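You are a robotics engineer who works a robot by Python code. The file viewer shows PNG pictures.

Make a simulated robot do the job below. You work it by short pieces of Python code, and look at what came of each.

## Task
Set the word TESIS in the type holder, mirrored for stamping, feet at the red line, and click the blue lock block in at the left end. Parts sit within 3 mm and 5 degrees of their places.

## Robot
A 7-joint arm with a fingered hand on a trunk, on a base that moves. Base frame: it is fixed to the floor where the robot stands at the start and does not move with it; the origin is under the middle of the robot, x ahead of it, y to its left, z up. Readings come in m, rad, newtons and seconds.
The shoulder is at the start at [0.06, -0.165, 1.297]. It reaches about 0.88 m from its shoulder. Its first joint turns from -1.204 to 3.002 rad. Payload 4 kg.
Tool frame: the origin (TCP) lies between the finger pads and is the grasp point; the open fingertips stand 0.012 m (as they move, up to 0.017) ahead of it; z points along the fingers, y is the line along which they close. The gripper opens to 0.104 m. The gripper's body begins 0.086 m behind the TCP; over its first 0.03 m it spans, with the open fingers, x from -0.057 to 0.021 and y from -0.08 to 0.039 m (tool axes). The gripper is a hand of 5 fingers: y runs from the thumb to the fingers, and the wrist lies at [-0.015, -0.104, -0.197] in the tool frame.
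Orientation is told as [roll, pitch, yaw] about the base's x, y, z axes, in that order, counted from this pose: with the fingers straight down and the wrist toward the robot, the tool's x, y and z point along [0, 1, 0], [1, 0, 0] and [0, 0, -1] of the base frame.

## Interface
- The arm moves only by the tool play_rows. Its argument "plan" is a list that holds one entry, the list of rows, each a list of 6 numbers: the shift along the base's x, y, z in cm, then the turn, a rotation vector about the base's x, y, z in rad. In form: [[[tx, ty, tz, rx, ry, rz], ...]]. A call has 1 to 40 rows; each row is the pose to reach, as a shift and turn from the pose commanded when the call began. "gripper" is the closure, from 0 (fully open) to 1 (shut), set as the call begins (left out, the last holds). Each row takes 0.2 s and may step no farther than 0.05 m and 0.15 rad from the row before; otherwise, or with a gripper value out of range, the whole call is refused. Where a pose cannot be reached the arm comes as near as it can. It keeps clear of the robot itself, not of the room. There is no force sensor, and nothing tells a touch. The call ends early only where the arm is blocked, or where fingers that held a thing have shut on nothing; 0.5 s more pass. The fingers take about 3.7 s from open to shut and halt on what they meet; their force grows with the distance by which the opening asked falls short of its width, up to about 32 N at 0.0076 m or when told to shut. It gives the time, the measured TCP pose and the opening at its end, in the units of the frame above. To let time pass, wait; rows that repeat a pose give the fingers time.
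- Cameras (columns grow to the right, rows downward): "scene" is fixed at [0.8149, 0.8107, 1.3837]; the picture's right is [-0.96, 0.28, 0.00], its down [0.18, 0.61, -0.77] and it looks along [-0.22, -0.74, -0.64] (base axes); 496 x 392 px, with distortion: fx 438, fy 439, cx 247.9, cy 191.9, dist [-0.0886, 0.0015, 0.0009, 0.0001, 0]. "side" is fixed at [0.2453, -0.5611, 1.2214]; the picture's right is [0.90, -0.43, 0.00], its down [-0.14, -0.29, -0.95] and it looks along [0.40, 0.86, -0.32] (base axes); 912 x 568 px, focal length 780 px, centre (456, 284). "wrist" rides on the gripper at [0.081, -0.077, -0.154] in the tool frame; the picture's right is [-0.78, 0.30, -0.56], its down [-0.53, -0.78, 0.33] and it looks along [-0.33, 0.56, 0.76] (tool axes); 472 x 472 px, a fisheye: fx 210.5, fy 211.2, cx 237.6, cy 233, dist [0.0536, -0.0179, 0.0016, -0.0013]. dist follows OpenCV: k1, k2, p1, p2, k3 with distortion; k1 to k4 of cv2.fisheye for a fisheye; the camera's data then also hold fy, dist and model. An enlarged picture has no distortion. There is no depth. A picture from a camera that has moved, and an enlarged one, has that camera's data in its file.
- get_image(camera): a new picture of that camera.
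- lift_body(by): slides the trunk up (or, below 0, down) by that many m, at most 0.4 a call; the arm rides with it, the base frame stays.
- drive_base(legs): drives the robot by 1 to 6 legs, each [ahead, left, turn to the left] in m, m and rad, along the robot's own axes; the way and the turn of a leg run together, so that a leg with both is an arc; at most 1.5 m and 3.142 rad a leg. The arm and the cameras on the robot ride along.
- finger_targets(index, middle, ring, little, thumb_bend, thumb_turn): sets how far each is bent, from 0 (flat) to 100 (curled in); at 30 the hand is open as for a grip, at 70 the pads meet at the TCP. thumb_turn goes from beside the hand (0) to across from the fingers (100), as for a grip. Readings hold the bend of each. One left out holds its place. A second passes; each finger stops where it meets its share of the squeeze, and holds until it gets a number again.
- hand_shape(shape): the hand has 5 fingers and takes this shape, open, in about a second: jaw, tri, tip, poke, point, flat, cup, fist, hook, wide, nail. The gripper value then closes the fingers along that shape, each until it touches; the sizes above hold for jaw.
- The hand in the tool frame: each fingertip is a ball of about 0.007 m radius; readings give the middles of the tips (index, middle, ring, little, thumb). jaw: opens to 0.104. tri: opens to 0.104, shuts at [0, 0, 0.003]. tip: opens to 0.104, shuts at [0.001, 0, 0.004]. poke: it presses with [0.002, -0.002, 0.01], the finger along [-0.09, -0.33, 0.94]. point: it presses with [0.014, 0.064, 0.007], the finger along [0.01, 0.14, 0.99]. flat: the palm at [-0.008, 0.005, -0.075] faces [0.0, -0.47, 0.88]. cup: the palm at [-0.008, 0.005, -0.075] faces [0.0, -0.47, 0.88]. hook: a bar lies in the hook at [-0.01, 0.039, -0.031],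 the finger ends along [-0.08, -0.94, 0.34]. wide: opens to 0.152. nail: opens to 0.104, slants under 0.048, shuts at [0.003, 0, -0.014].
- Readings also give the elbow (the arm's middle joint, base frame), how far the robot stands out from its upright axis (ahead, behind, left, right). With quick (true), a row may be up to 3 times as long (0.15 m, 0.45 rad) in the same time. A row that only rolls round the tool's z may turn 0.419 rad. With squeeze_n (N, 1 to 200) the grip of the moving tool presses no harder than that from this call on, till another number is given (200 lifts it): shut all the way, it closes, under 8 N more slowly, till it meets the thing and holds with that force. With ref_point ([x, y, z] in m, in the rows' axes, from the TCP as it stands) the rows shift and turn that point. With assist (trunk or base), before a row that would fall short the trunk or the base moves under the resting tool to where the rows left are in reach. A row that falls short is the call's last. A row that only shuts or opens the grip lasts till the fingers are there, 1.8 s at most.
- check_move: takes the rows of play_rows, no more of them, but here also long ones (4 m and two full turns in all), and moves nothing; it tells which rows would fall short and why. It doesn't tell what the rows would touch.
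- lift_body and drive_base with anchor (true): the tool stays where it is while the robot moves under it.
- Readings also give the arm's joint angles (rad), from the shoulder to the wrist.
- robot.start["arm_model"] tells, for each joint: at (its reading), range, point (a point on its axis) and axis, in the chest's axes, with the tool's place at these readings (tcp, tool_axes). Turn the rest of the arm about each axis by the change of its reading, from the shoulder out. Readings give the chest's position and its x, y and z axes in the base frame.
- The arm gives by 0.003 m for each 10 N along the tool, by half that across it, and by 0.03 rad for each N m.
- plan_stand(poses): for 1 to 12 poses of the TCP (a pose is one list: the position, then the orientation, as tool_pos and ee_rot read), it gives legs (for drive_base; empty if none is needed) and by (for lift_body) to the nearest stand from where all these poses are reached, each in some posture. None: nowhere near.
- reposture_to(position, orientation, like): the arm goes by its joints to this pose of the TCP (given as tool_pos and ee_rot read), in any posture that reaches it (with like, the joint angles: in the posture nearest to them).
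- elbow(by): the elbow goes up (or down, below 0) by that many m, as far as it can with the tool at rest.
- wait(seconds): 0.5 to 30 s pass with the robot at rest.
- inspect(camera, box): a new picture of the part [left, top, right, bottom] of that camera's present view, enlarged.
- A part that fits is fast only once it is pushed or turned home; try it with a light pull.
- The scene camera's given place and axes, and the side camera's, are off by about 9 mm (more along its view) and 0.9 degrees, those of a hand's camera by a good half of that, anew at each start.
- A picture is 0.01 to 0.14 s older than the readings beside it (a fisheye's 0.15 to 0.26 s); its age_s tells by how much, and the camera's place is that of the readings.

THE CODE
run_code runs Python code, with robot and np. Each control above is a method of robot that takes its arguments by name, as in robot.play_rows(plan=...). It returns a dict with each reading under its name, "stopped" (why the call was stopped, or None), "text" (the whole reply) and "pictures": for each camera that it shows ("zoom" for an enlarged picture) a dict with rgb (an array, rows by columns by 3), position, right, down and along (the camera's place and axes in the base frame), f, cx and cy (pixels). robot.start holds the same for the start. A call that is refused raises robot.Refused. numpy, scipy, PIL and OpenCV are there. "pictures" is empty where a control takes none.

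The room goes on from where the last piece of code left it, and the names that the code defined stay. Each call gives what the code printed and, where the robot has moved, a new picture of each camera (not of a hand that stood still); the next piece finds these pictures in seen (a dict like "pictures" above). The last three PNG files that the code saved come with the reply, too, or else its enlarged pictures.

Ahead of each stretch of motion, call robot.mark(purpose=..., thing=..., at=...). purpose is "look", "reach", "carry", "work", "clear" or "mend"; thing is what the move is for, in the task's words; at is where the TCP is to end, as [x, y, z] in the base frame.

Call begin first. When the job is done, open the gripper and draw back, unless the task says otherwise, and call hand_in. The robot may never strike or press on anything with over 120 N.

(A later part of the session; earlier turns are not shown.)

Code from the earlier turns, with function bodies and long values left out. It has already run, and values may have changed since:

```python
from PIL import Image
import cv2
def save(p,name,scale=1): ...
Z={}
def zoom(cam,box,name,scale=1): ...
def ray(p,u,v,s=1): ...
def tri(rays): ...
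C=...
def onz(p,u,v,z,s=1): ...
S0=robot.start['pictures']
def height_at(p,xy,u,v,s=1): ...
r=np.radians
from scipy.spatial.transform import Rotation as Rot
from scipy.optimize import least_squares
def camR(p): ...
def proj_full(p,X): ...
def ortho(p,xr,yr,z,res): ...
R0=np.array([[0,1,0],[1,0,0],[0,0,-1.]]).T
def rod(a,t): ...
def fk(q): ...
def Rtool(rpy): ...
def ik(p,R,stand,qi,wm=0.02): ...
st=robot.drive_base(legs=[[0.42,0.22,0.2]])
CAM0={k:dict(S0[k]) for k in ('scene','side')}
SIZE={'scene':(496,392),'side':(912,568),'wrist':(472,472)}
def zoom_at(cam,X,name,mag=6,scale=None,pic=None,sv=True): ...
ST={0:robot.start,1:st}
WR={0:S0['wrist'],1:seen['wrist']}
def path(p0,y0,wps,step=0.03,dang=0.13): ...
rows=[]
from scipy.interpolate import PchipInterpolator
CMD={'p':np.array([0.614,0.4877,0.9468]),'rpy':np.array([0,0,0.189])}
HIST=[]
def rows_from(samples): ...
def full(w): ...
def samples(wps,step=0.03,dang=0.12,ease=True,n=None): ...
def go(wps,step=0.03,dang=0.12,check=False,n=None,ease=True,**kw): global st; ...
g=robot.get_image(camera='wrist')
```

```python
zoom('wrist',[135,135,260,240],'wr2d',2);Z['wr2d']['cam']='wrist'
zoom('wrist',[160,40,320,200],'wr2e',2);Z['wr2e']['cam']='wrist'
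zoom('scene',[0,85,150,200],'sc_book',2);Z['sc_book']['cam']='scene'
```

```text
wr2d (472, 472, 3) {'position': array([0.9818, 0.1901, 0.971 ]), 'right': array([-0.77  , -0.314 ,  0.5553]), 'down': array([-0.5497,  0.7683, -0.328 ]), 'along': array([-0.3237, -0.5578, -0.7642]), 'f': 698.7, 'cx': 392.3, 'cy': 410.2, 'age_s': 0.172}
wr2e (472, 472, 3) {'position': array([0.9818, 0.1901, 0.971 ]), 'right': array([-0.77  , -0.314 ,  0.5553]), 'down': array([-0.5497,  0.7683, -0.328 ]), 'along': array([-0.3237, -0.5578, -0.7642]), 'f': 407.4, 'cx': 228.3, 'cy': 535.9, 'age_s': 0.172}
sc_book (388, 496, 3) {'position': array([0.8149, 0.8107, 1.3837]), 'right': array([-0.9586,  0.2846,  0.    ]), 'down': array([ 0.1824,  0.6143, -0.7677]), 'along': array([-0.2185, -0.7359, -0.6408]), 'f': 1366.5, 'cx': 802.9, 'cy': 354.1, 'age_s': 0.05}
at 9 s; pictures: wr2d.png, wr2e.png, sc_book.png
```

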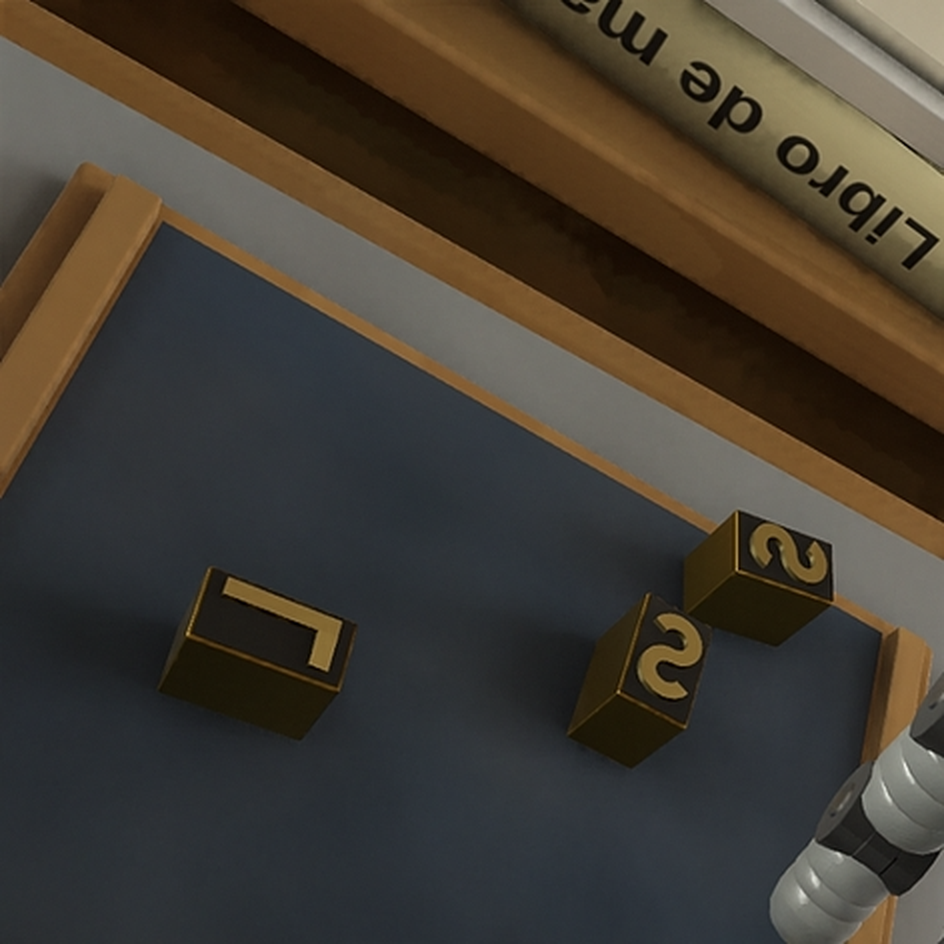

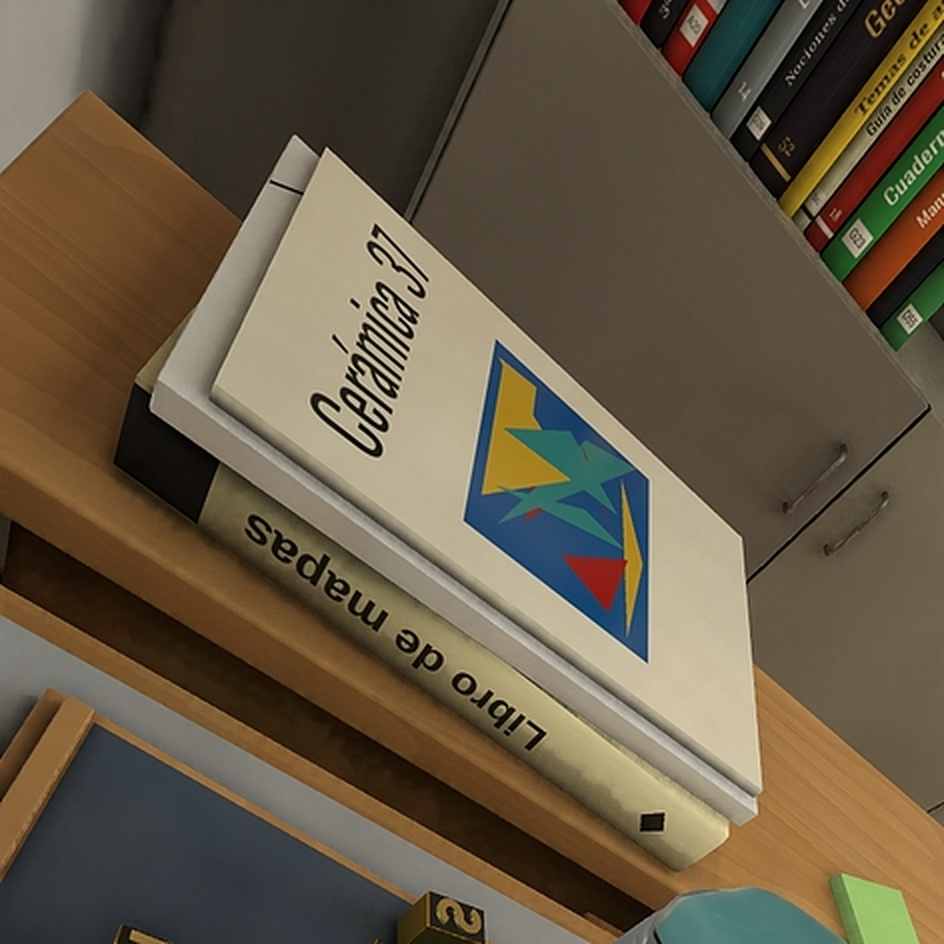

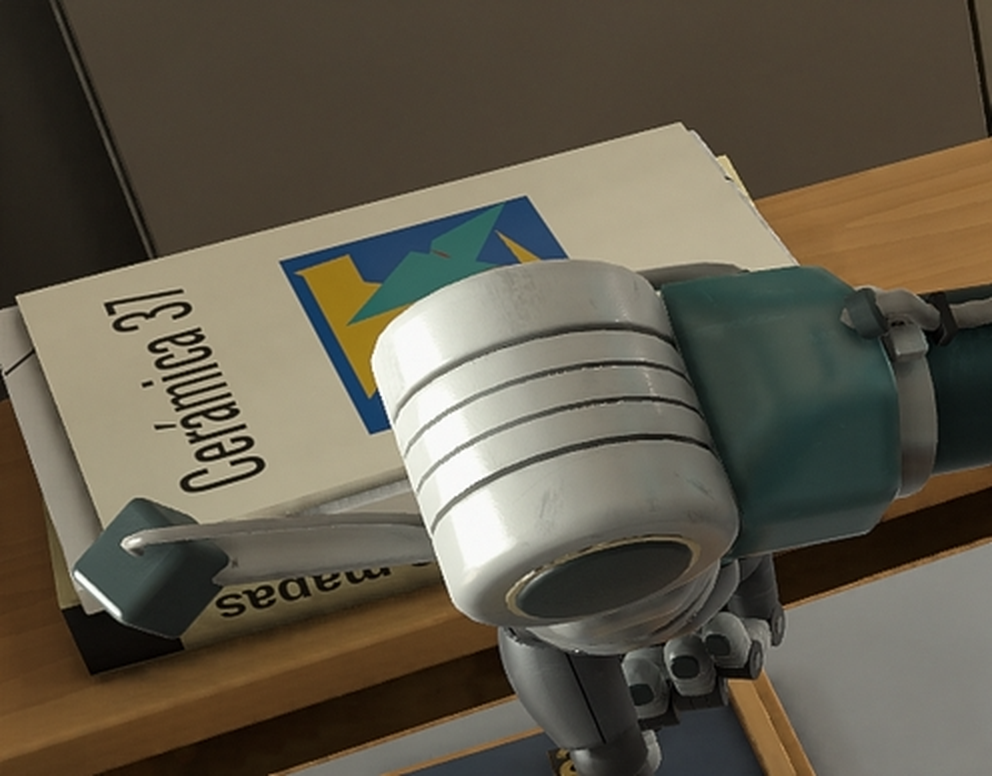

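```python
zoom('side',[335,195,585,335],'sd_cup');Z['sd_cup']['cam']='side'
zoom('scene',[70,327,153,392],'sc_cup',2);Z['sc_cup']['cam']='scene'
zoom('side',[640,330,792,425],'sd2t');Z['sd2t']['cam']='side'
```

```text
sd_cup (568, 912, 3) {'position': array([ 0.2453, -0.5611,  1.2214]), 'right': array([ 0.9041, -0.4273,  0.    ]), 'down': array([-0.137 , -0.2899, -0.9472]), 'along': array([ 0.4048,  0.8564, -0.3206]), 'f': 2846.5, 'cx': 441.4, 'cy': 353.3, 'age_s': 0.092}
sc_cup (388, 496, 3) {'position': array([0.8149, 0.8107, 1.3837]), 'right': array([-0.9586,  0.2846,  0.    ]), 'down': array([ 0.1824,  0.6143, -0.7677]), 'along': array([-0.2185, -0.7359, -0.6408]), 'f': 2421.0, 'cx': 1022.7, 'cy': -754.3, 'age_s': 0.05}
sd2t (568, 912, 3) {'position': array([ 0.2453, -0.5611,  1.2214]), 'right': array([ 0.9041, -0.4273,  0.    ]), 'down': array([-0.137 , -0.2899, -0.9472]), 'along': array([ 0.4048,  0.8564, -0.3206]), 'f': 4665.3, 'cx': -1098.5, 'cy': -275.0, 'age_s': 0.092}
at 9 s; pictures: sd_cup.png, sc_cup.png, sd2t.png
```

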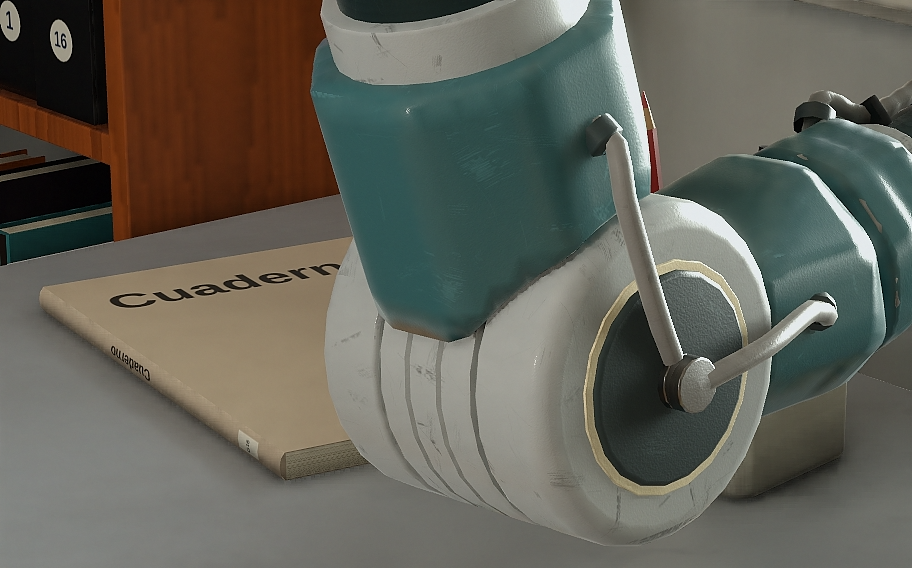

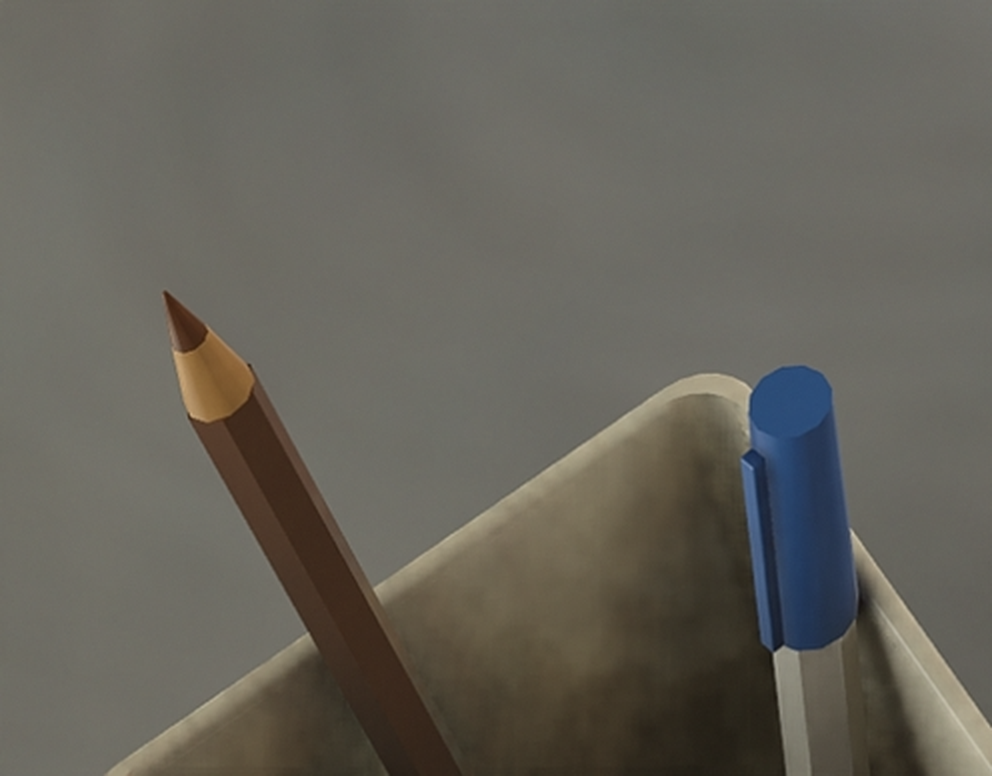

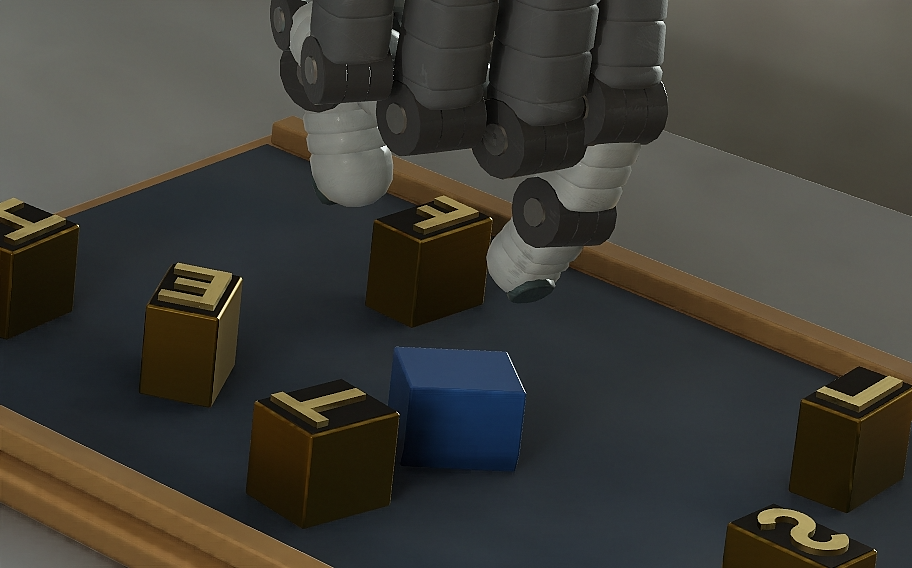

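```python
WR[2]=g['pictures']['wrist'];print(g.keys())
zoom('side',[640,225,792,320],'sd2b');Z['sd2b']['cam']='side'
zoom('wrist',[240,390,325,472],'wr2h',2);Z['wr2h']['cam']='wrist'
zoom('wrist',[100,275,240,410],'wr2c',2);Z['wr2c']['cam']='wrist'
for k in (0,1,2):
    R=Rtool(ST[k]['ee_rot']);print(R.T@(WR[k]['position']-ST[k]['tool_pos']),(R.T@camR(WR[k])).T.ravel())
```

```text
dict_keys(['stopped', 'text', 'taken', 'pictures'])
sd2b (568, 912, 3) {'position': array([ 0.2453, -0.5611,  1.2214]), 'right': array([ 0.9041, -0.4273,  0.    ]), 'down': array([-0.137 , -0.2899, -0.9472]), 'along': array([ 0.4048,  0.8564, -0.3206]), 'f': 4665.3, 'cx': -1098.5, 'cy': 352.8, 'age_s': 0.092}
wr2h (472, 472, 3) {'position': array([0.9818, 0.1901, 0.971 ]), 'right': array([-0.77  , -0.314 ,  0.5553]), 'down': array([-0.5497,  0.7683, -0.328 ]), 'along': array([-0.3237, -0.5578, -0.7642]), 'f': 221.5, 'cx': -3.2, 'cy': -3.2, 'age_s': 0.172}
wr2c (472, 472, 3) {'position': array([0.9818, 0.1901, 0.971 ]), 'right': array([-0.77  , -0.314 ,  0.5553]), 'down': array([-0.5497,  0.7683, -0.328 ]), 'along': array([-0.3237, -0.5578, -0.7642]), 'f': 430.2, 'cx': 450.7, 'cy': -86.8, 'age_s': 0.172}
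[ 0.0815 -0.0767 -0.1534] [-0.7756  0.2975 -0.5567 -0.5356 -0.777   0.3309 -0.3341  0.5548  0.7621]
[ 0.0783 -0.077  -0.1528] [-0.7775  0.2953 -0.5552 -0.5341 -0.7762  0.335  -0.332   0.557   0.7612]
[ 0.0819 -0.077  -0.1541] [-0.7752  0.2961 -0.5579 -0.5355 -0.7765  0.3321 -0.3349  0.5562  0.7605]
at 9 s; pictures: sd2b.png, wr2h.png, wr2c.png
```

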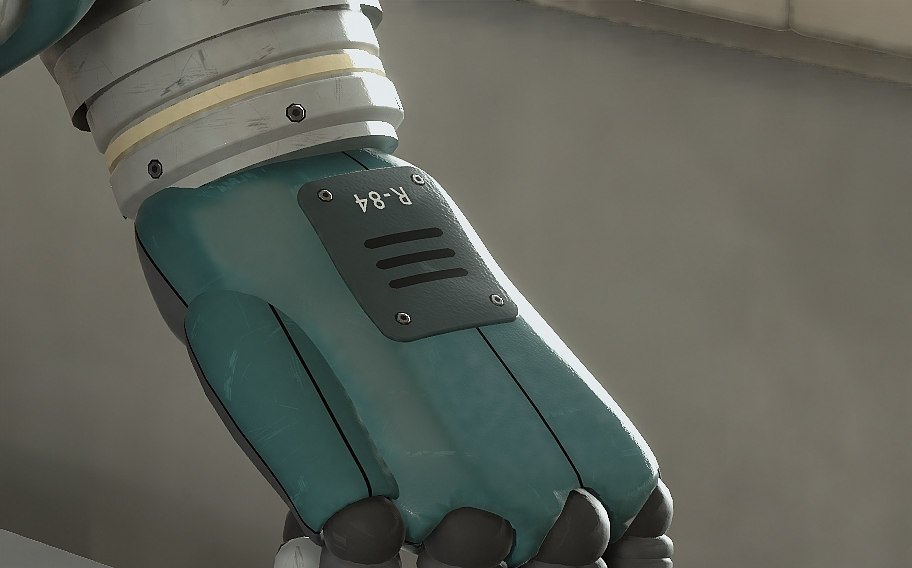

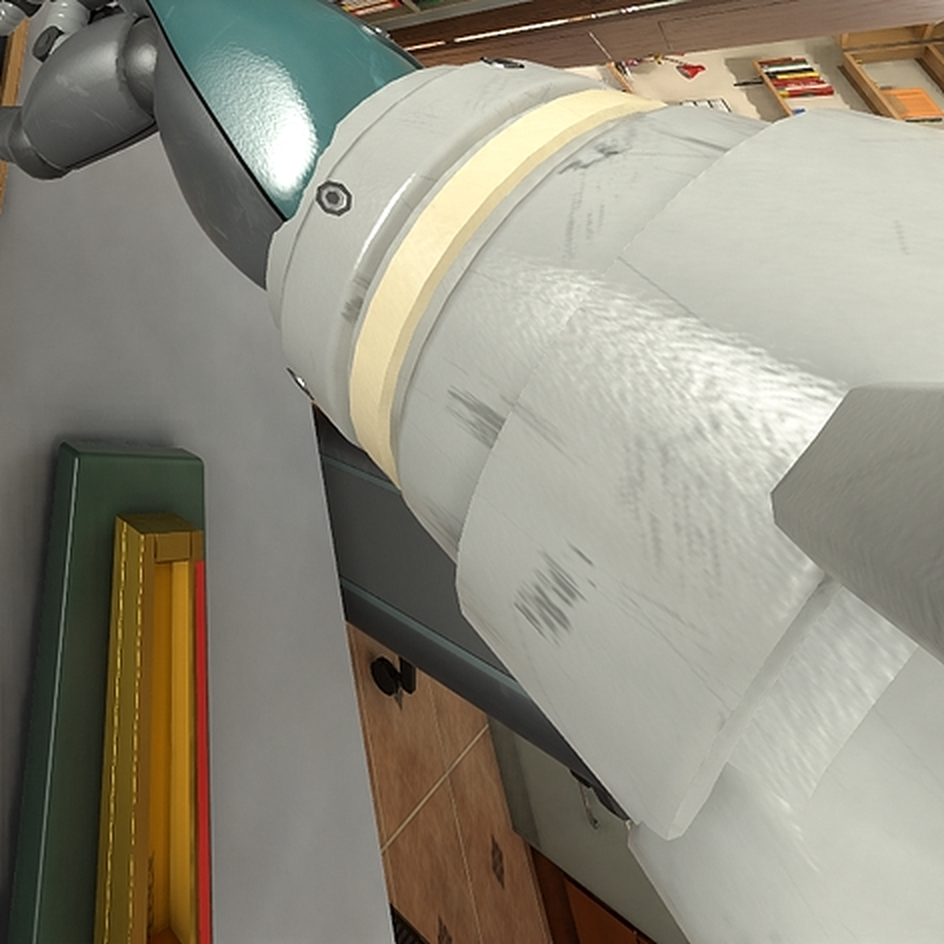

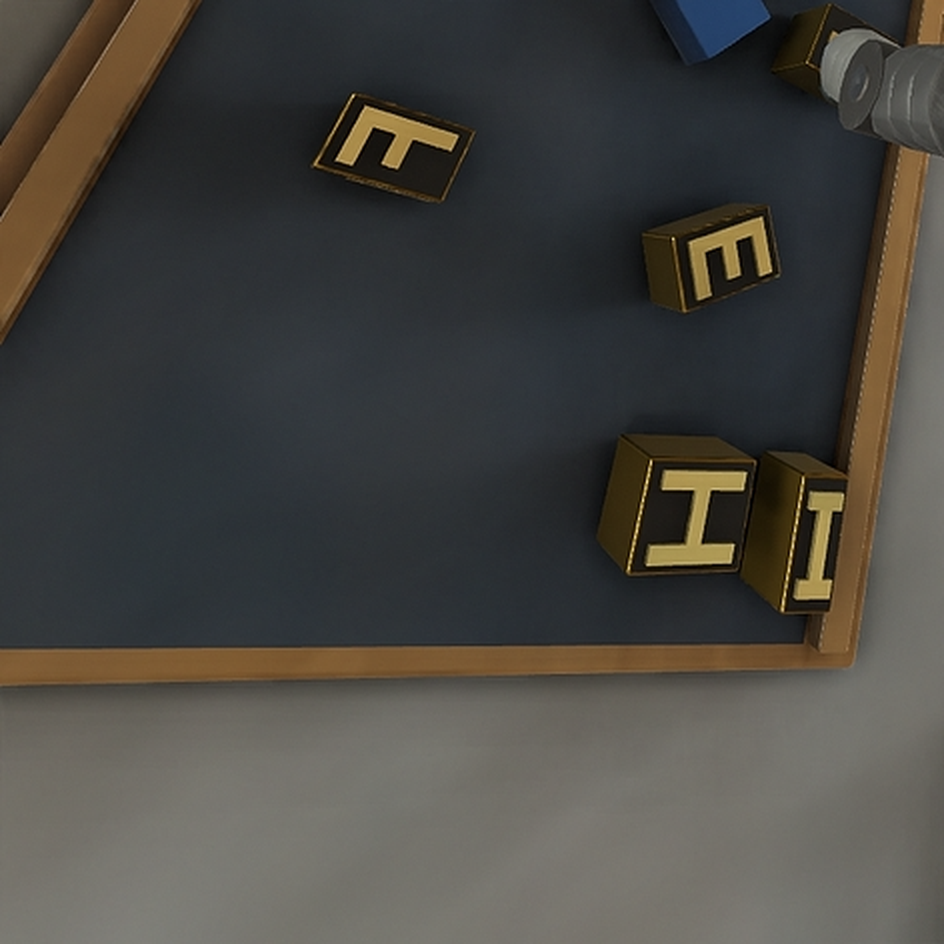

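```python
MOUNT_R=R0.T@camR(WR[0]);U_,_,V_=np.linalg.svd(MOUNT_R);MOUNT_R=U_@V_
MOUNT_T=np.array([0.0812,-0.0766,-0.1537])
def tool_from_cam(p):
    Rc=camR(p);U_,_,V_=np.linalg.svd(Rc);R=(U_@V_)@MOUNT_R.T
    return np.array(p['position'])-R@MOUNT_T,R
def rpy_of(R): return np.degrees(Rot.from_matrix(R@R0.T).as_euler('xyz'))
TP={k:tool_from_cam(WR[k]) for k in (0,1,2)}
for k in TP: print(k,TP[k][0],rpy_of(TP[k][1]),ST[k]['tool_pos'])
Z['sd_full']=dict(S0['side'],cam='side')
OBS=[] # (point, image, u, v, sigma_px)
def ob(img,sig=1.5,**pts):
    for k,(u,v) in pts.items(): OBS.append((k,img,u,v,sig))
for k,(a,b) in C.items():
    ob(a[0],2,**{k:a[1:]});ob(b[0],1.5,**{k:b[1:]})
ob('wr2',2,B1=(358,317),B2=(411,414),B3=(333,467),B4=(277,362),E1=(295,685),E2=(411,647),E3=(424,733),E4=(305,779),T1=(485,398),T4=(459,471))
ob('wr2d',2,Sa1=(648,593),Sa4=(619,692),Sa3=(686,728),Sa2=(711,627),Sb1=(737,511),Sb4=(737,571),Sb3=(834,602),Sb2=(831,543),L1=(210,568),L2=(356,623),L3=(338,689),L4=(186,636))
ob('sc_tray2',2,L1=(113,491),L2=(247,442),L3=(265,481),L4=(133,532))
ob('sd_tray2',1.5,L1=(497,99),L2=(441,133),L3=(384,112),L4=(441,80),Sa2=(413,284))
ob('wr2c',2,H1=(652,459),H2=(756,461),H3=(740,572),H4=(628,574),I1=(803,475),I4=(783,611),F1=(354,94),F2=(476,131),F3=(444,198),F4=(314,163))
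ob('sc_tray1',2,H1=(462,531),H2=(603,475),H3=(637,545),H4=(497,603),I4=(723,544))
ob('sd_tray1',1.5,H1=(319,166),H2=(251,193),H3=(187,165),F1=(731,158),F2=(660,182),F3=(613,160))
ob('sc2',2,F1=(235,652),F2=(310,630),F3=(318,659),F4=(242,682))
ob('wr2h',2,hA=(145,533),hAb=(117,516))
ob('wr0',2,hC=(192,377),hD=(217,342),hA=(409,497),hB=(392,546),hBb=(378,565),hCb=(180,411))
ob('sd_hold',1.5,hAb=(676,315),hBb=(517,363),r1=(510,277),r2=(488,282),r3=(270,123),r4=(247,128))
ob('sc_hold',2,r1=(460,107),r2=(496,96),r3=(711,551),r4=(749,539))
ob('wr2e',1.5,k1=(497,339),k2=(649,477),k3=(464,520),k5=(327,147),k6=(742,537))
ob('sc_book',1.5,k1=(279,262),k2=(526,195),k3=(370,435),k5=(17,296),k6=(681,123))
ob('sc_cup',2,pen=(165,290));ob('sd_full',1,pen=(562,219),dk=(430,241));ob('wr1',1.5,pen=(905,641),pen2=(836,603),dk=(445,356));ob('wr_floor',1.5,pen=(443,175),pen2=(401,138))
ob('sd_cup',2,pen2=(643,90));ob('sd_cup',4,n1=(41,288),n2=(283,453));ob('wr1',3,n1=(303,511),n2=(645,768))
ob('sc_hand',1.5,_p1=(640,126),_p2=(573,83),_p3=(764,29))
ob('sc_hand1',1.5,_p1=(443,119),_p2=(373,50),_p3=(557,9))
ob('sd2b',1.2,_p1=(497,299),_p2=(403,318),_p3=(419,179),_p4=(325,195))
ob('sd_hand',1.5,_p2=(350,84),_p4=(243,30))
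ob('sc_hand',2.5,_tc=(751,520));ob('sc_hand1',2.5,_tc=(616,387));ob('wr1b',3,_tc=(298,718))
ob('sd2t',3,_th2=(352,167),_in2=(522,260));ob('wr2',4,_in2=(596,243));ob('wr2',8,_th2=(522,478));ob('sc2',3,_th2=(451,429))
ob('sd_hand',3,_th0=(189,461));ob('sc_hand',4,_th0=(722,570));ob('sc_hand1',4,_th0=(595,409))
IMST={'sc_hand':0,'sd_hand':0,'sc_hand1':1,'wr1b':1,'sd2b':2,'sd2t':2,'wr2':2,'sc2':2}
PRI={'_th2':([0.0,-0.0249,0.0032],0.0006),'_in2':([0.0,0.0243,0.0039],0.0006),'_th0':([0,-0.0595,0.0018],0.0006)}
def sc_of(img): return 1 if Z[img]['cam']=='side' else 2
CAL={'scene':np.zeros(6),'side':np.zeros(6),'wrist':np.zeros(6)}
def corr(p,cal=None,cam=None):
    c=(cal or CAL)[cam or p['cam']];R=camR(p)
    q=dict(p);Rn=R@Rot.from_rotvec(c[3:]).as_matrix();q['position']=np.array(p['position'])+R@c[:3]
    q['right'],q['down'],q['along']=Rn.T;return q
def pj(img,X,cal=None):
    s=sc_of(img);return (proj_full(corr(Z[img],cal),X))*s-0.5
def ry(img,u,v):
    s=sc_of(img);p=corr(Z[img]);return ray(p,(u+0.5)/s,(v+0.5)/s)
GROUPS=[[a+str(i) for a in ('T','E','I','Sa','Sb','L','H','F') for i in (1,2,3,4)],['B1','B2','B3','B4'],['hA','hB','hC','hD'],['r1','r2','r3','r4'],['hAb','hBb','hCb'],['k1','k2','k3','k5','k6']]
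PTS={}
def BA(verbose=True):
    names=sorted({o[0] for o in OBS});idx={n:i for i,n in enumerate(names)}
    for n in names:
        if n not in PTS:
            rs=[]
            for o in OBS:
                if o[0]==n:
                    a,d=ry(o[1],o[2],o[3])
                    if n[0]=='_':
                        t,R=TP[IMST[o[1]]];a=R.T@(a-t);d=R.T@d
                    rs.append((a,d))
            PTS[n]=np.array(PRI[n][0]) if n in PRI else tri(rs)[0]
    x0=np.r_[CAL['scene'],CAL['side'],CAL['wrist'],np.concatenate([PTS[n] for n in names])]
    byimg={}
    for o in OBS: byimg.setdefault(o[1],[]).append(o)
    order=[o for im in byimg for o in byimg[im]]
    def f(x):
        cal={'scene':x[:6],'side':x[6:12],'wrist':x[12:18]};X=x[18:].reshape(-1,3);out=[]
        for im,os in byimg.items():
            W=np.array([TP[IMST[im]][0]+TP[IMST[im]][1]@X[idx[o[0]]] if o[0][0]=='_' else X[idx[o[0]]] for o in os])
            out.append(((pj(im,W,cal)-np.array([o[2:4] for o in os]))/np.array([o[4] for o in os])[:,None]).ravel())
        s=np.array([.006,.006,.012,.011,.011,.011])
        out+= [x[:6]/s,x[6:12]/s,x[12:18]/(0.6*s)]
        for G in GROUPS:
            z=np.array([X[idx[n],2] for n in G if n in idx]);out.append((z-z.mean())/0.0002)
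        for n,(v,sg) in PRI.items(): out.append((X[idx[n]]-v)/sg)
        return np.concatenate(out)
    s=least_squares(f,x0,loss='soft_l1',f_scale=1.5,x_scale=0.001)
    x=s.x;CAL.update(scene=x[:6],side=x[6:12],wrist=x[12:18])
    for n in names: PTS[n]=x[18:].reshape(-1,3)[idx[n]]
    e=f(x)[:2*len(order)].reshape(-1,2)
    cov=np.linalg.inv(s.jac.T@s.jac);sd=np.sqrt(np.diag(cov))
    if verbose:
        print('rms',np.sqrt((e**2).mean()));print(CAL)
        for o,ee in zip(order,e):
            if np.abs(ee).max()>2: print('  out',o,ee)
        for n in ('T1','hA','hC','Sb1'): print(n,PTS[n],sd[18+3*idx[n]:21+3*idx[n]])
BA()
for n in sorted(PTS): print(n,PTS[n])
```

```text
0 [0.2503 0.1872 0.9462] [-0.  0.  0.] [0.2505, 0.1871, 0.9464]
1 [0.6145 0.485  0.946 ] [ 0.004  -0.0144 10.6828] [0.614, 0.4877, 0.9468]
2 [0.9018 0.1127 0.8171] [ -0.045    0.223  -88.9995] [0.9015, 0.1125, 0.8164]
rms 0.4814268659272402
{'scene': array([-0.0012, -0.0058, -0.0136, -0.0064,  0.0276,  0.0169]), 'side': array([-0.0076, -0.0005,  0.001 ,  0.001 , -0.0058,  0.003 ]), 'wrist': array([ 0.001 ,  0.0016, -0.0047, -0.011 , -0.0034,  0.0076])}
  out ('hC', 'wr0', 192, 377, 2) [-1.169  3.622]
T1 [0.8948 0.1097 0.7704] [0.0005 0.0005 0.0005]
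hA [0.7279 0.2533 0.7763] [0.0004 0.0005 0.0006]
hC [0.6702 0.3657 0.7762] [0.0004 0.0006 0.0006]
Sb1 [ 0.93   -0.0086  0.7705] [0.0005 0.0005 0.0005]
B1 [0.928  0.1079 0.7684]
B2 [0.9083 0.1204 0.7684]
B3 [0.9185 0.1372 0.7683]
B4 [0.9384 0.1247 0.7683]
E1 [0.9089 0.1753 0.7705]
E2 [0.8904 0.1613 0.7704]
E3 [0.8809 0.1737 0.7704]
E4 [0.8999 0.1877 0.7704]
F1 [0.9813 0.1754 0.7705]
F2 [0.9578 0.1725 0.7705]
F3 [0.9561 0.1859 0.7705]
F4 [0.9799 0.1886 0.7704]
H1 [0.8941 0.2134 0.7704]
H2 [0.871  0.2082 0.7704]
H3 [0.8669 0.2261 0.7706]
H4 [0.8898 0.2312 0.7705]
I1 [0.8586 0.2076 0.7704]
I2 [0.847  0.2055 0.7704]
I3 [0.8423 0.2278 0.7705]
I4 [0.8539 0.2299 0.7705]
L1 [1.0011 0.0714 0.7705]
L2 [0.9785 0.0651 0.7705]
L3 [0.9752 0.0773 0.7705]
L4 [0.9978 0.0836 0.7704]
Sa1 [0.9383 0.0229 0.7704]
Sa2 [0.9241 0.0207 0.7704]
Sa3 [0.9202 0.0439 0.7705]
Sa4 [0.9345 0.0458 0.7705]
Sb1 [ 0.93   -0.0086  0.7705]
Sb2 [ 0.9085 -0.0178  0.7705]
Sb3 [ 0.9028 -0.0046  0.7705]
Sb4 [0.9246 0.0045 0.7705]
T1 [0.8948 0.1097 0.7704]
T2 [0.8712 0.1094 0.7704]
T3 [0.871  0.1265 0.7705]
T4 [0.8945 0.1266 0.7705]
_in2 [0.0004 0.0244 0.004 ]
_p1 [-0.0003  0.0005 -0.1152]
_p2 [-0.0245  0.0002 -0.1149]
_p3 [ 0.     -0.0244 -0.1336]
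_p4 [-0.0243 -0.0247 -0.1333]
_tc [ 0.0112 -0.0529 -0.0187]
_th0 [ 0.0003 -0.0595  0.0018]
_th2 [ 0.     -0.0248  0.0032]
dk [0.9245 1.0578 0.7342]
hA [0.7279 0.2533 0.7763]
hAb [0.7283 0.254  0.7603]
hB [0.6846 0.2484 0.7762]
hBb [0.6851 0.2484 0.7603]
hC [0.6702 0.3657 0.7762]
hCb [0.6701 0.3652 0.7604]
hD [0.7138 0.3705 0.7762]
k1 [ 1.0293 -0.3044  0.7962]
k2 [ 0.9298 -0.3312  0.7962]
k3 [ 0.9918 -0.1581  0.7962]
k5 [ 1.1307 -0.3088  0.7962]
k6 [ 0.8612 -0.3773  0.7962]
n1 [0.6723 0.896  0.7545]
n2 [0.6944 0.5982 0.7543]
pen [0.9215 0.4956 0.913 ]
pen2 [0.8675 0.5711 0.9143]
r1 [0.6887 0.2583 0.7761]
r2 [0.6828 0.2578 0.7761]
r3 [0.6771 0.3556 0.7762]
r4 [0.671  0.3553 0.7762]
at 9 s; pictures: none, as the robot has not moved
```

```python
def boxfit(n):
    Q=np.array([PTS[n+str(i)] for i in (1,2,3,4)]);c=Q.mean(0)
    a=((Q[0]-Q[1])+(Q[3]-Q[2]))[:2]/2;b=((Q[3]-Q[0])+(Q[2]-Q[1]))[:2]/2
    la,lb=np.linalg.norm(a),np.linalg.norm(b)
    v=a*la+np.array([b[1],-b[0]])*lb
    return c,np.degrees(np.arctan2(v[1],v[0])),la,lb
BX={n:boxfit(n) for n in ('T','E','I','Sa','Sb','B','H','F','L')}
for n,v in BX.items(): print(n,v[0],np.round(v[1:],4))
PTS.update(h1=PTS['hA'],h2=PTS['hB'],h3=PTS['hC'],h4=PTS['hD'])
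HC,HY,la,lb=boxfit('h');print(HC,HY,la,lb)
def H2W(a,b,z=0): return HC+rod([0,0,1],r(HY))@np.array([a,b,z])
def W2H(X): return rod([0,0,1],r(HY)).T@(np.array(X)-HC)
def hz(img,u,v,dz):
    o,d=ry(img,u,v);return W2H(o+d*(HC[2]+dz-o[2])/d[2])*1000
def orthoH(img,dz,ar=(-0.026,0.026),br=(-0.064,0.064),res=0.0001,gain=1.8):
    A,B=np.meshgrid(np.arange(ar[1],ar[0],-res),np.arange(br[1],br[0],-res),indexing='ij')
    X=HC+np.stack([A.ravel(),B.ravel(),np.full(A.size,dz)],1)@rod([0,0,1],r(HY)).T
    uv=(proj_full(corr(Z[img]),X)-0.5).reshape(A.shape+(2,)).astype(np.float32)
    im=cv2.remap(np.asarray(Z[img]['rgb']).astype(np.uint8),uv[...,0],uv[...,1],cv2.INTER_CUBIC)
    im=np.clip(im*gain,0,255).astype(np.uint8)
    for b in range(-60,61,5):
        u=int(round((br[1]-b/1000)/res));cv2.line(im,(u,0),(u,8),(0,255,255));cv2.putText(im,str(b),(u-10,22),0,0.4,(0,255,255))
    for a in range(-25,26,5):
        v=int(round((ar[1]-a/1000)/res));cv2.line(im,(0,v),(8,v),(0,255,255));cv2.putText(im,str(a),(10,v+4),0,0.4,(0,255,255))
    return im
Image.fromarray(np.vstack([orthoH('sc_hold',0),orthoH('sd_hold',0)])).save('holdH.png')
def hgt(img,X,u,v):
    o,d=ry(img,u,v);t=np.dot(X[:2]-o[:2],d[:2])/np.dot(d[:2],d[:2]);return o[2]+t*d[2]
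print('T bottom',hgt('sd_tray1',PTS['T2'],543,468),hgt('sc_tray1',PTS['T4'],442,256),'lock bottom',hgt('sd_tray1',PTS['B1'],755,411),hgt('sc_tray1',PTS['B3'],308,321))
def crop(img,box,name,k=3,gain=1.8):
    s=sc_of(img);im=Image.fromarray(np.clip(np.asarray(Z[img]['rgb'])*gain,0,255).astype(np.uint8))
    im=im.resize((int((box[2]-box[0])*k),int((box[3]-box[1])*k)),Image.BICUBIC,box=[b/s for b in box]);
    if name: im.save(name)
    return np.asarray(im)
Image.fromarray(np.hstack([crop('sd_tray1',[600,260,800,440],None),crop('sc_tray1',[150,145,370,325],None),crop('wr2',[240,305,430,485],None)])).save('lock.png')
crop('sd_hold',[210,60,700,380],'holdc.png',3,2.2);
```

```text
T [0.8829 0.1181 0.7705] [0.5777 0.0235 0.017 ]
E [0.895  0.1745 0.7704] [36.7729  0.0234  0.0154]
I [0.8504 0.2177 0.7705] [11.4196  0.0118  0.0228]
Sa [0.9293 0.0333 0.7705] [9.0342 0.0144 0.0234]
Sb [ 0.9165 -0.0066  0.7705] [22.9102  0.0235  0.0143]
B [0.9233 0.1225 0.7684] [-32.0124   0.0234   0.0197]
H [0.8805 0.2197 0.7704] [12.8782  0.0236  0.0183]
F [0.9688 0.1806 0.7705] [6.6318 0.0238 0.0133]
L [0.9882 0.0743 0.7705] [15.5194  0.0235  0.0126]
[0.6991 0.3095 0.7762] 6.871056790401946 0.043693524089585475 0.1181473705750797
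T bottom 0.7489810886540086 0.7494876087221767 lock bottom 0.7500788317130658 0.7508936443335601
at 9 s; pictures: holdH.png, lock.png, holdc.png
```

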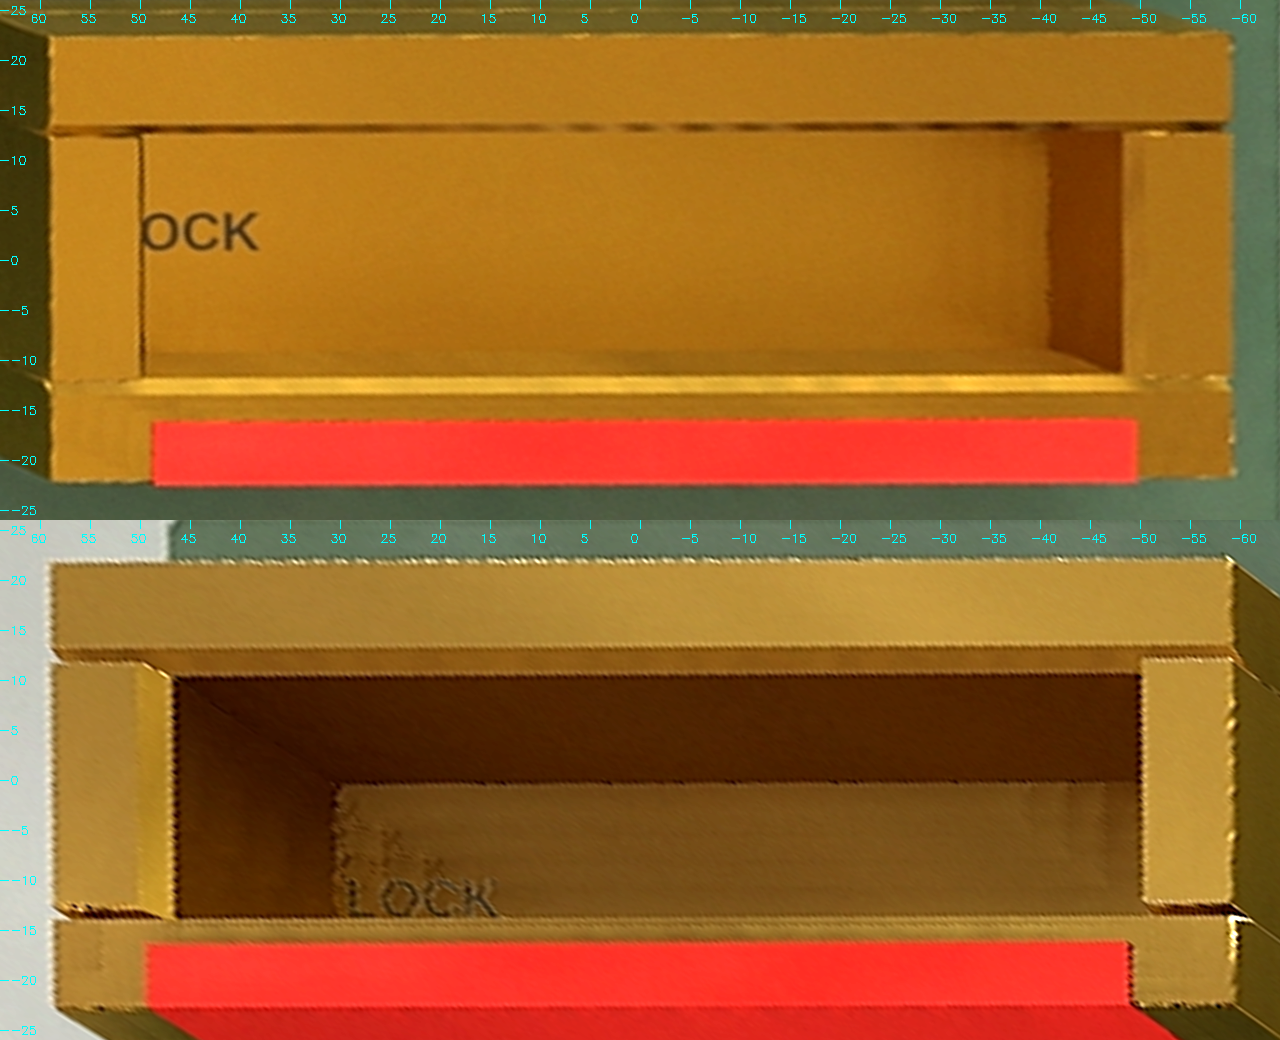

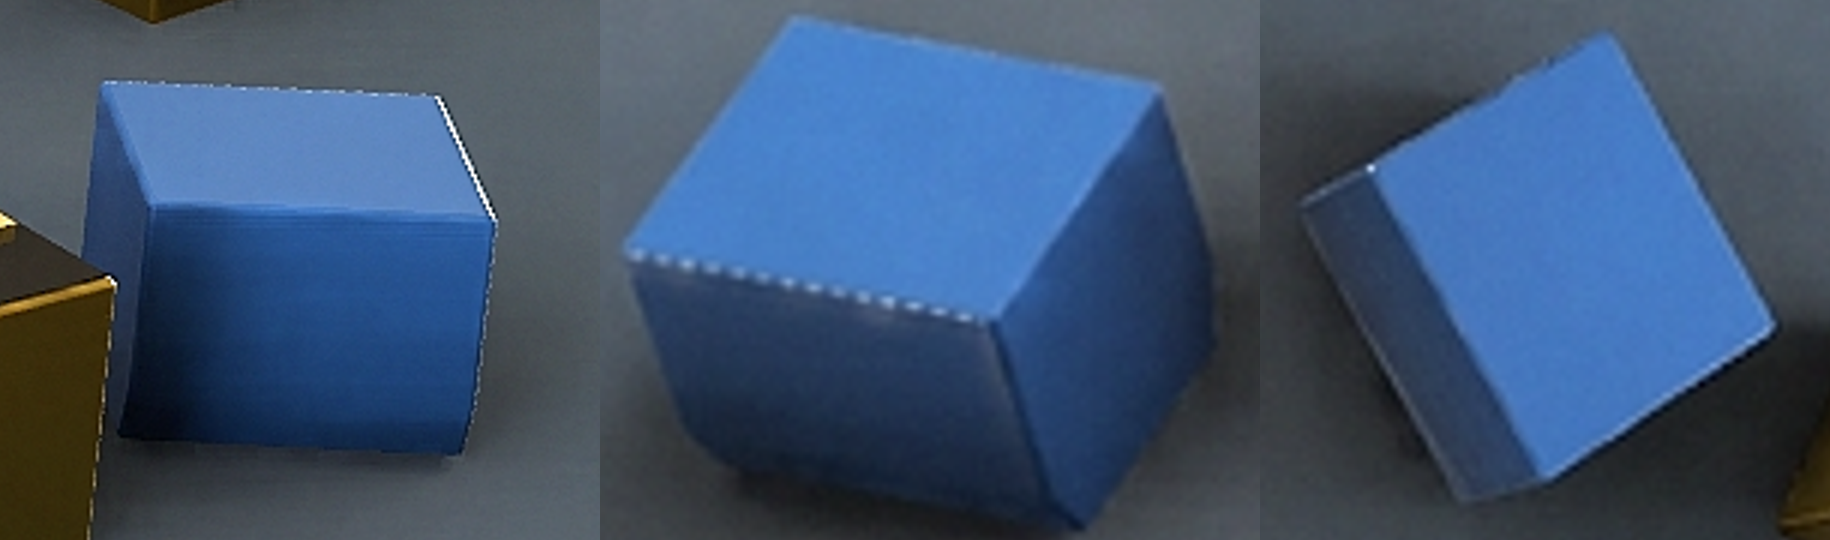

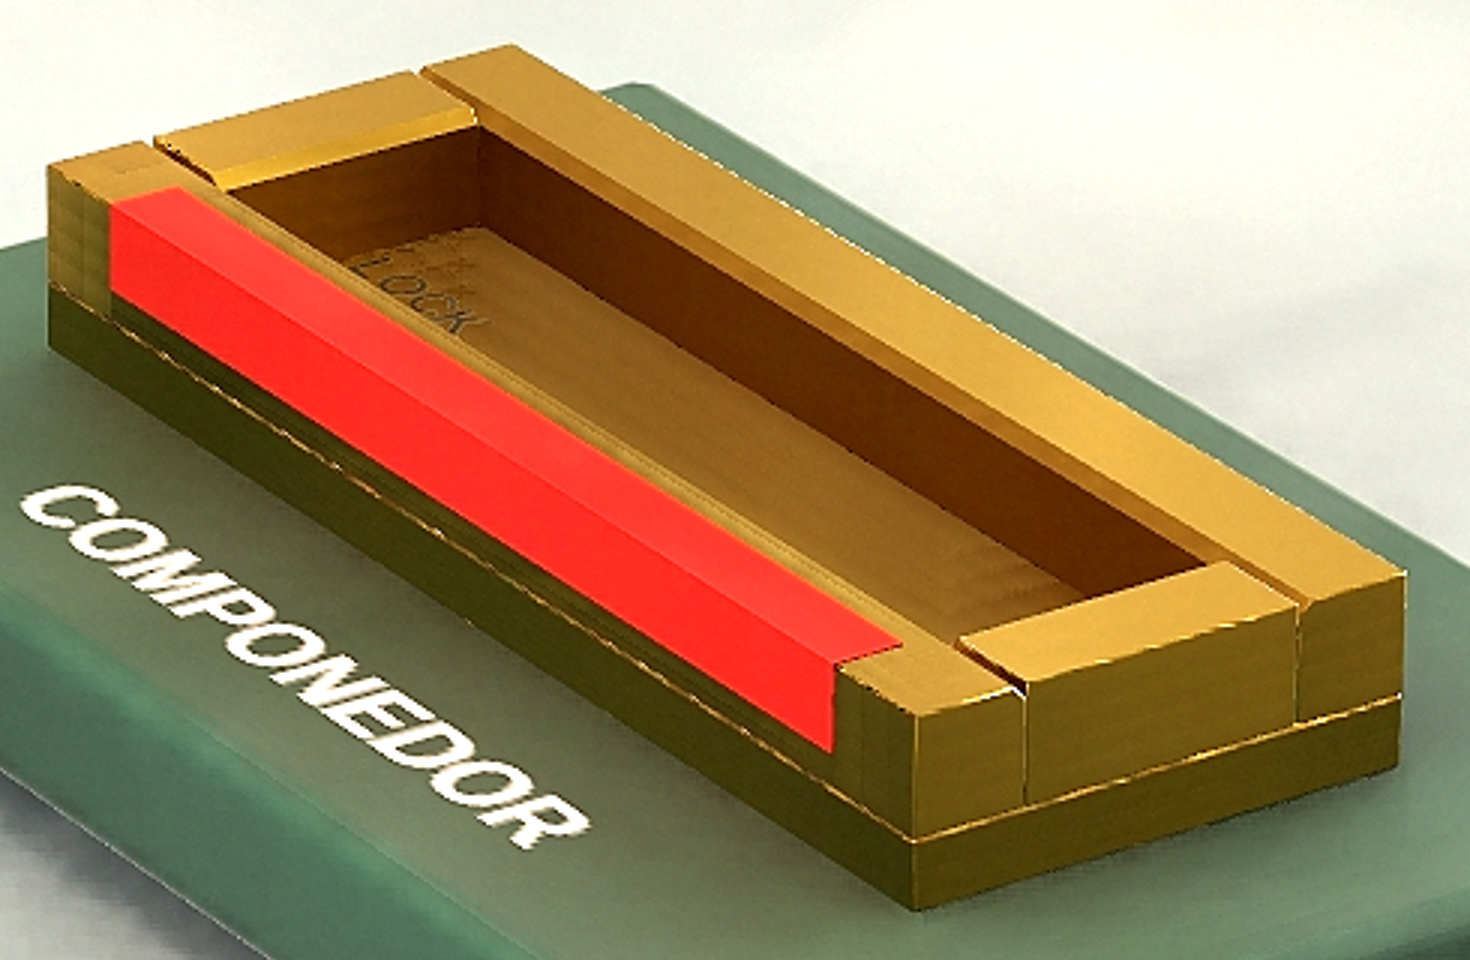

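```python
HY=7.03
CMD['p']=CMD['p']+np.array([0.0005,-0.0027,-0.0008]);CMD['rpy'][2]-=r(0.15)
def now():
    p=robot.get_image(camera='wrist')['pictures']['wrist'];k=max(WR)+1
    WR[k]=p;ST[k]=st;TP[k]=tool_from_cam(p)
    print('state',k,'tool',TP[k][0],rpy_of(TP[k][1]),'err mm',1000*(TP[k][0]-CMD['p']))
    return k
robot.mark(purpose='reach',thing='type T',at=[0.8829,0.1181,0.7702])
go([[0.8845,0.1183,0.792,-89.4],[0.8833,0.1185,0.7700,-89.4]],step=[0.012,0.008])
k=now()
def views(X,k,wm=5):
    a=zoom_at('scene',X,'sc%d'%k,6,sv=False);b=zoom_at('side',X,'sd%d'%k,6,sv=False);c=zoom_at('wrist',X,'wr%d'%k,wm,sv=False)
    for n in ('sc','sd','wr'): IMST[n+str(k)]=k;save(Z[n+str(k)],n+str(k)+'.png',sc_of(n+str(k)))
CAM0={c:corr(S0[c],cam=c) for c in ('scene','side')}
views(TP[k][0]-[0,0,0.005],k)
```

```text
rows 6 stopped None t 10.3 
 cmd [0.8833 0.1185 0.77  ] [  0.    0.  -89.4] 
 meas [0.8821, 0.1183, 0.7691] [ -0.1146  -0.1146 -89.3241] gap 0.0331 
 tips [-0.0004, 0.0245, 0.0039] [0.0004, -0.0249, 0.0034] q [0.148, 0.002, -0.145, 1.496, -0.609, -1.822, 1.787] chest [0.4064, 0.2535, 1.2978]
state 3 tool [0.8812 0.1187 0.7701] [ -0.227   -0.2126 -89.4772] err mm [-2.1008  0.1881  0.1082]
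at 10 s; pictures: scene, wrist, side, sc3.png, sd3.png, wr3.png
```

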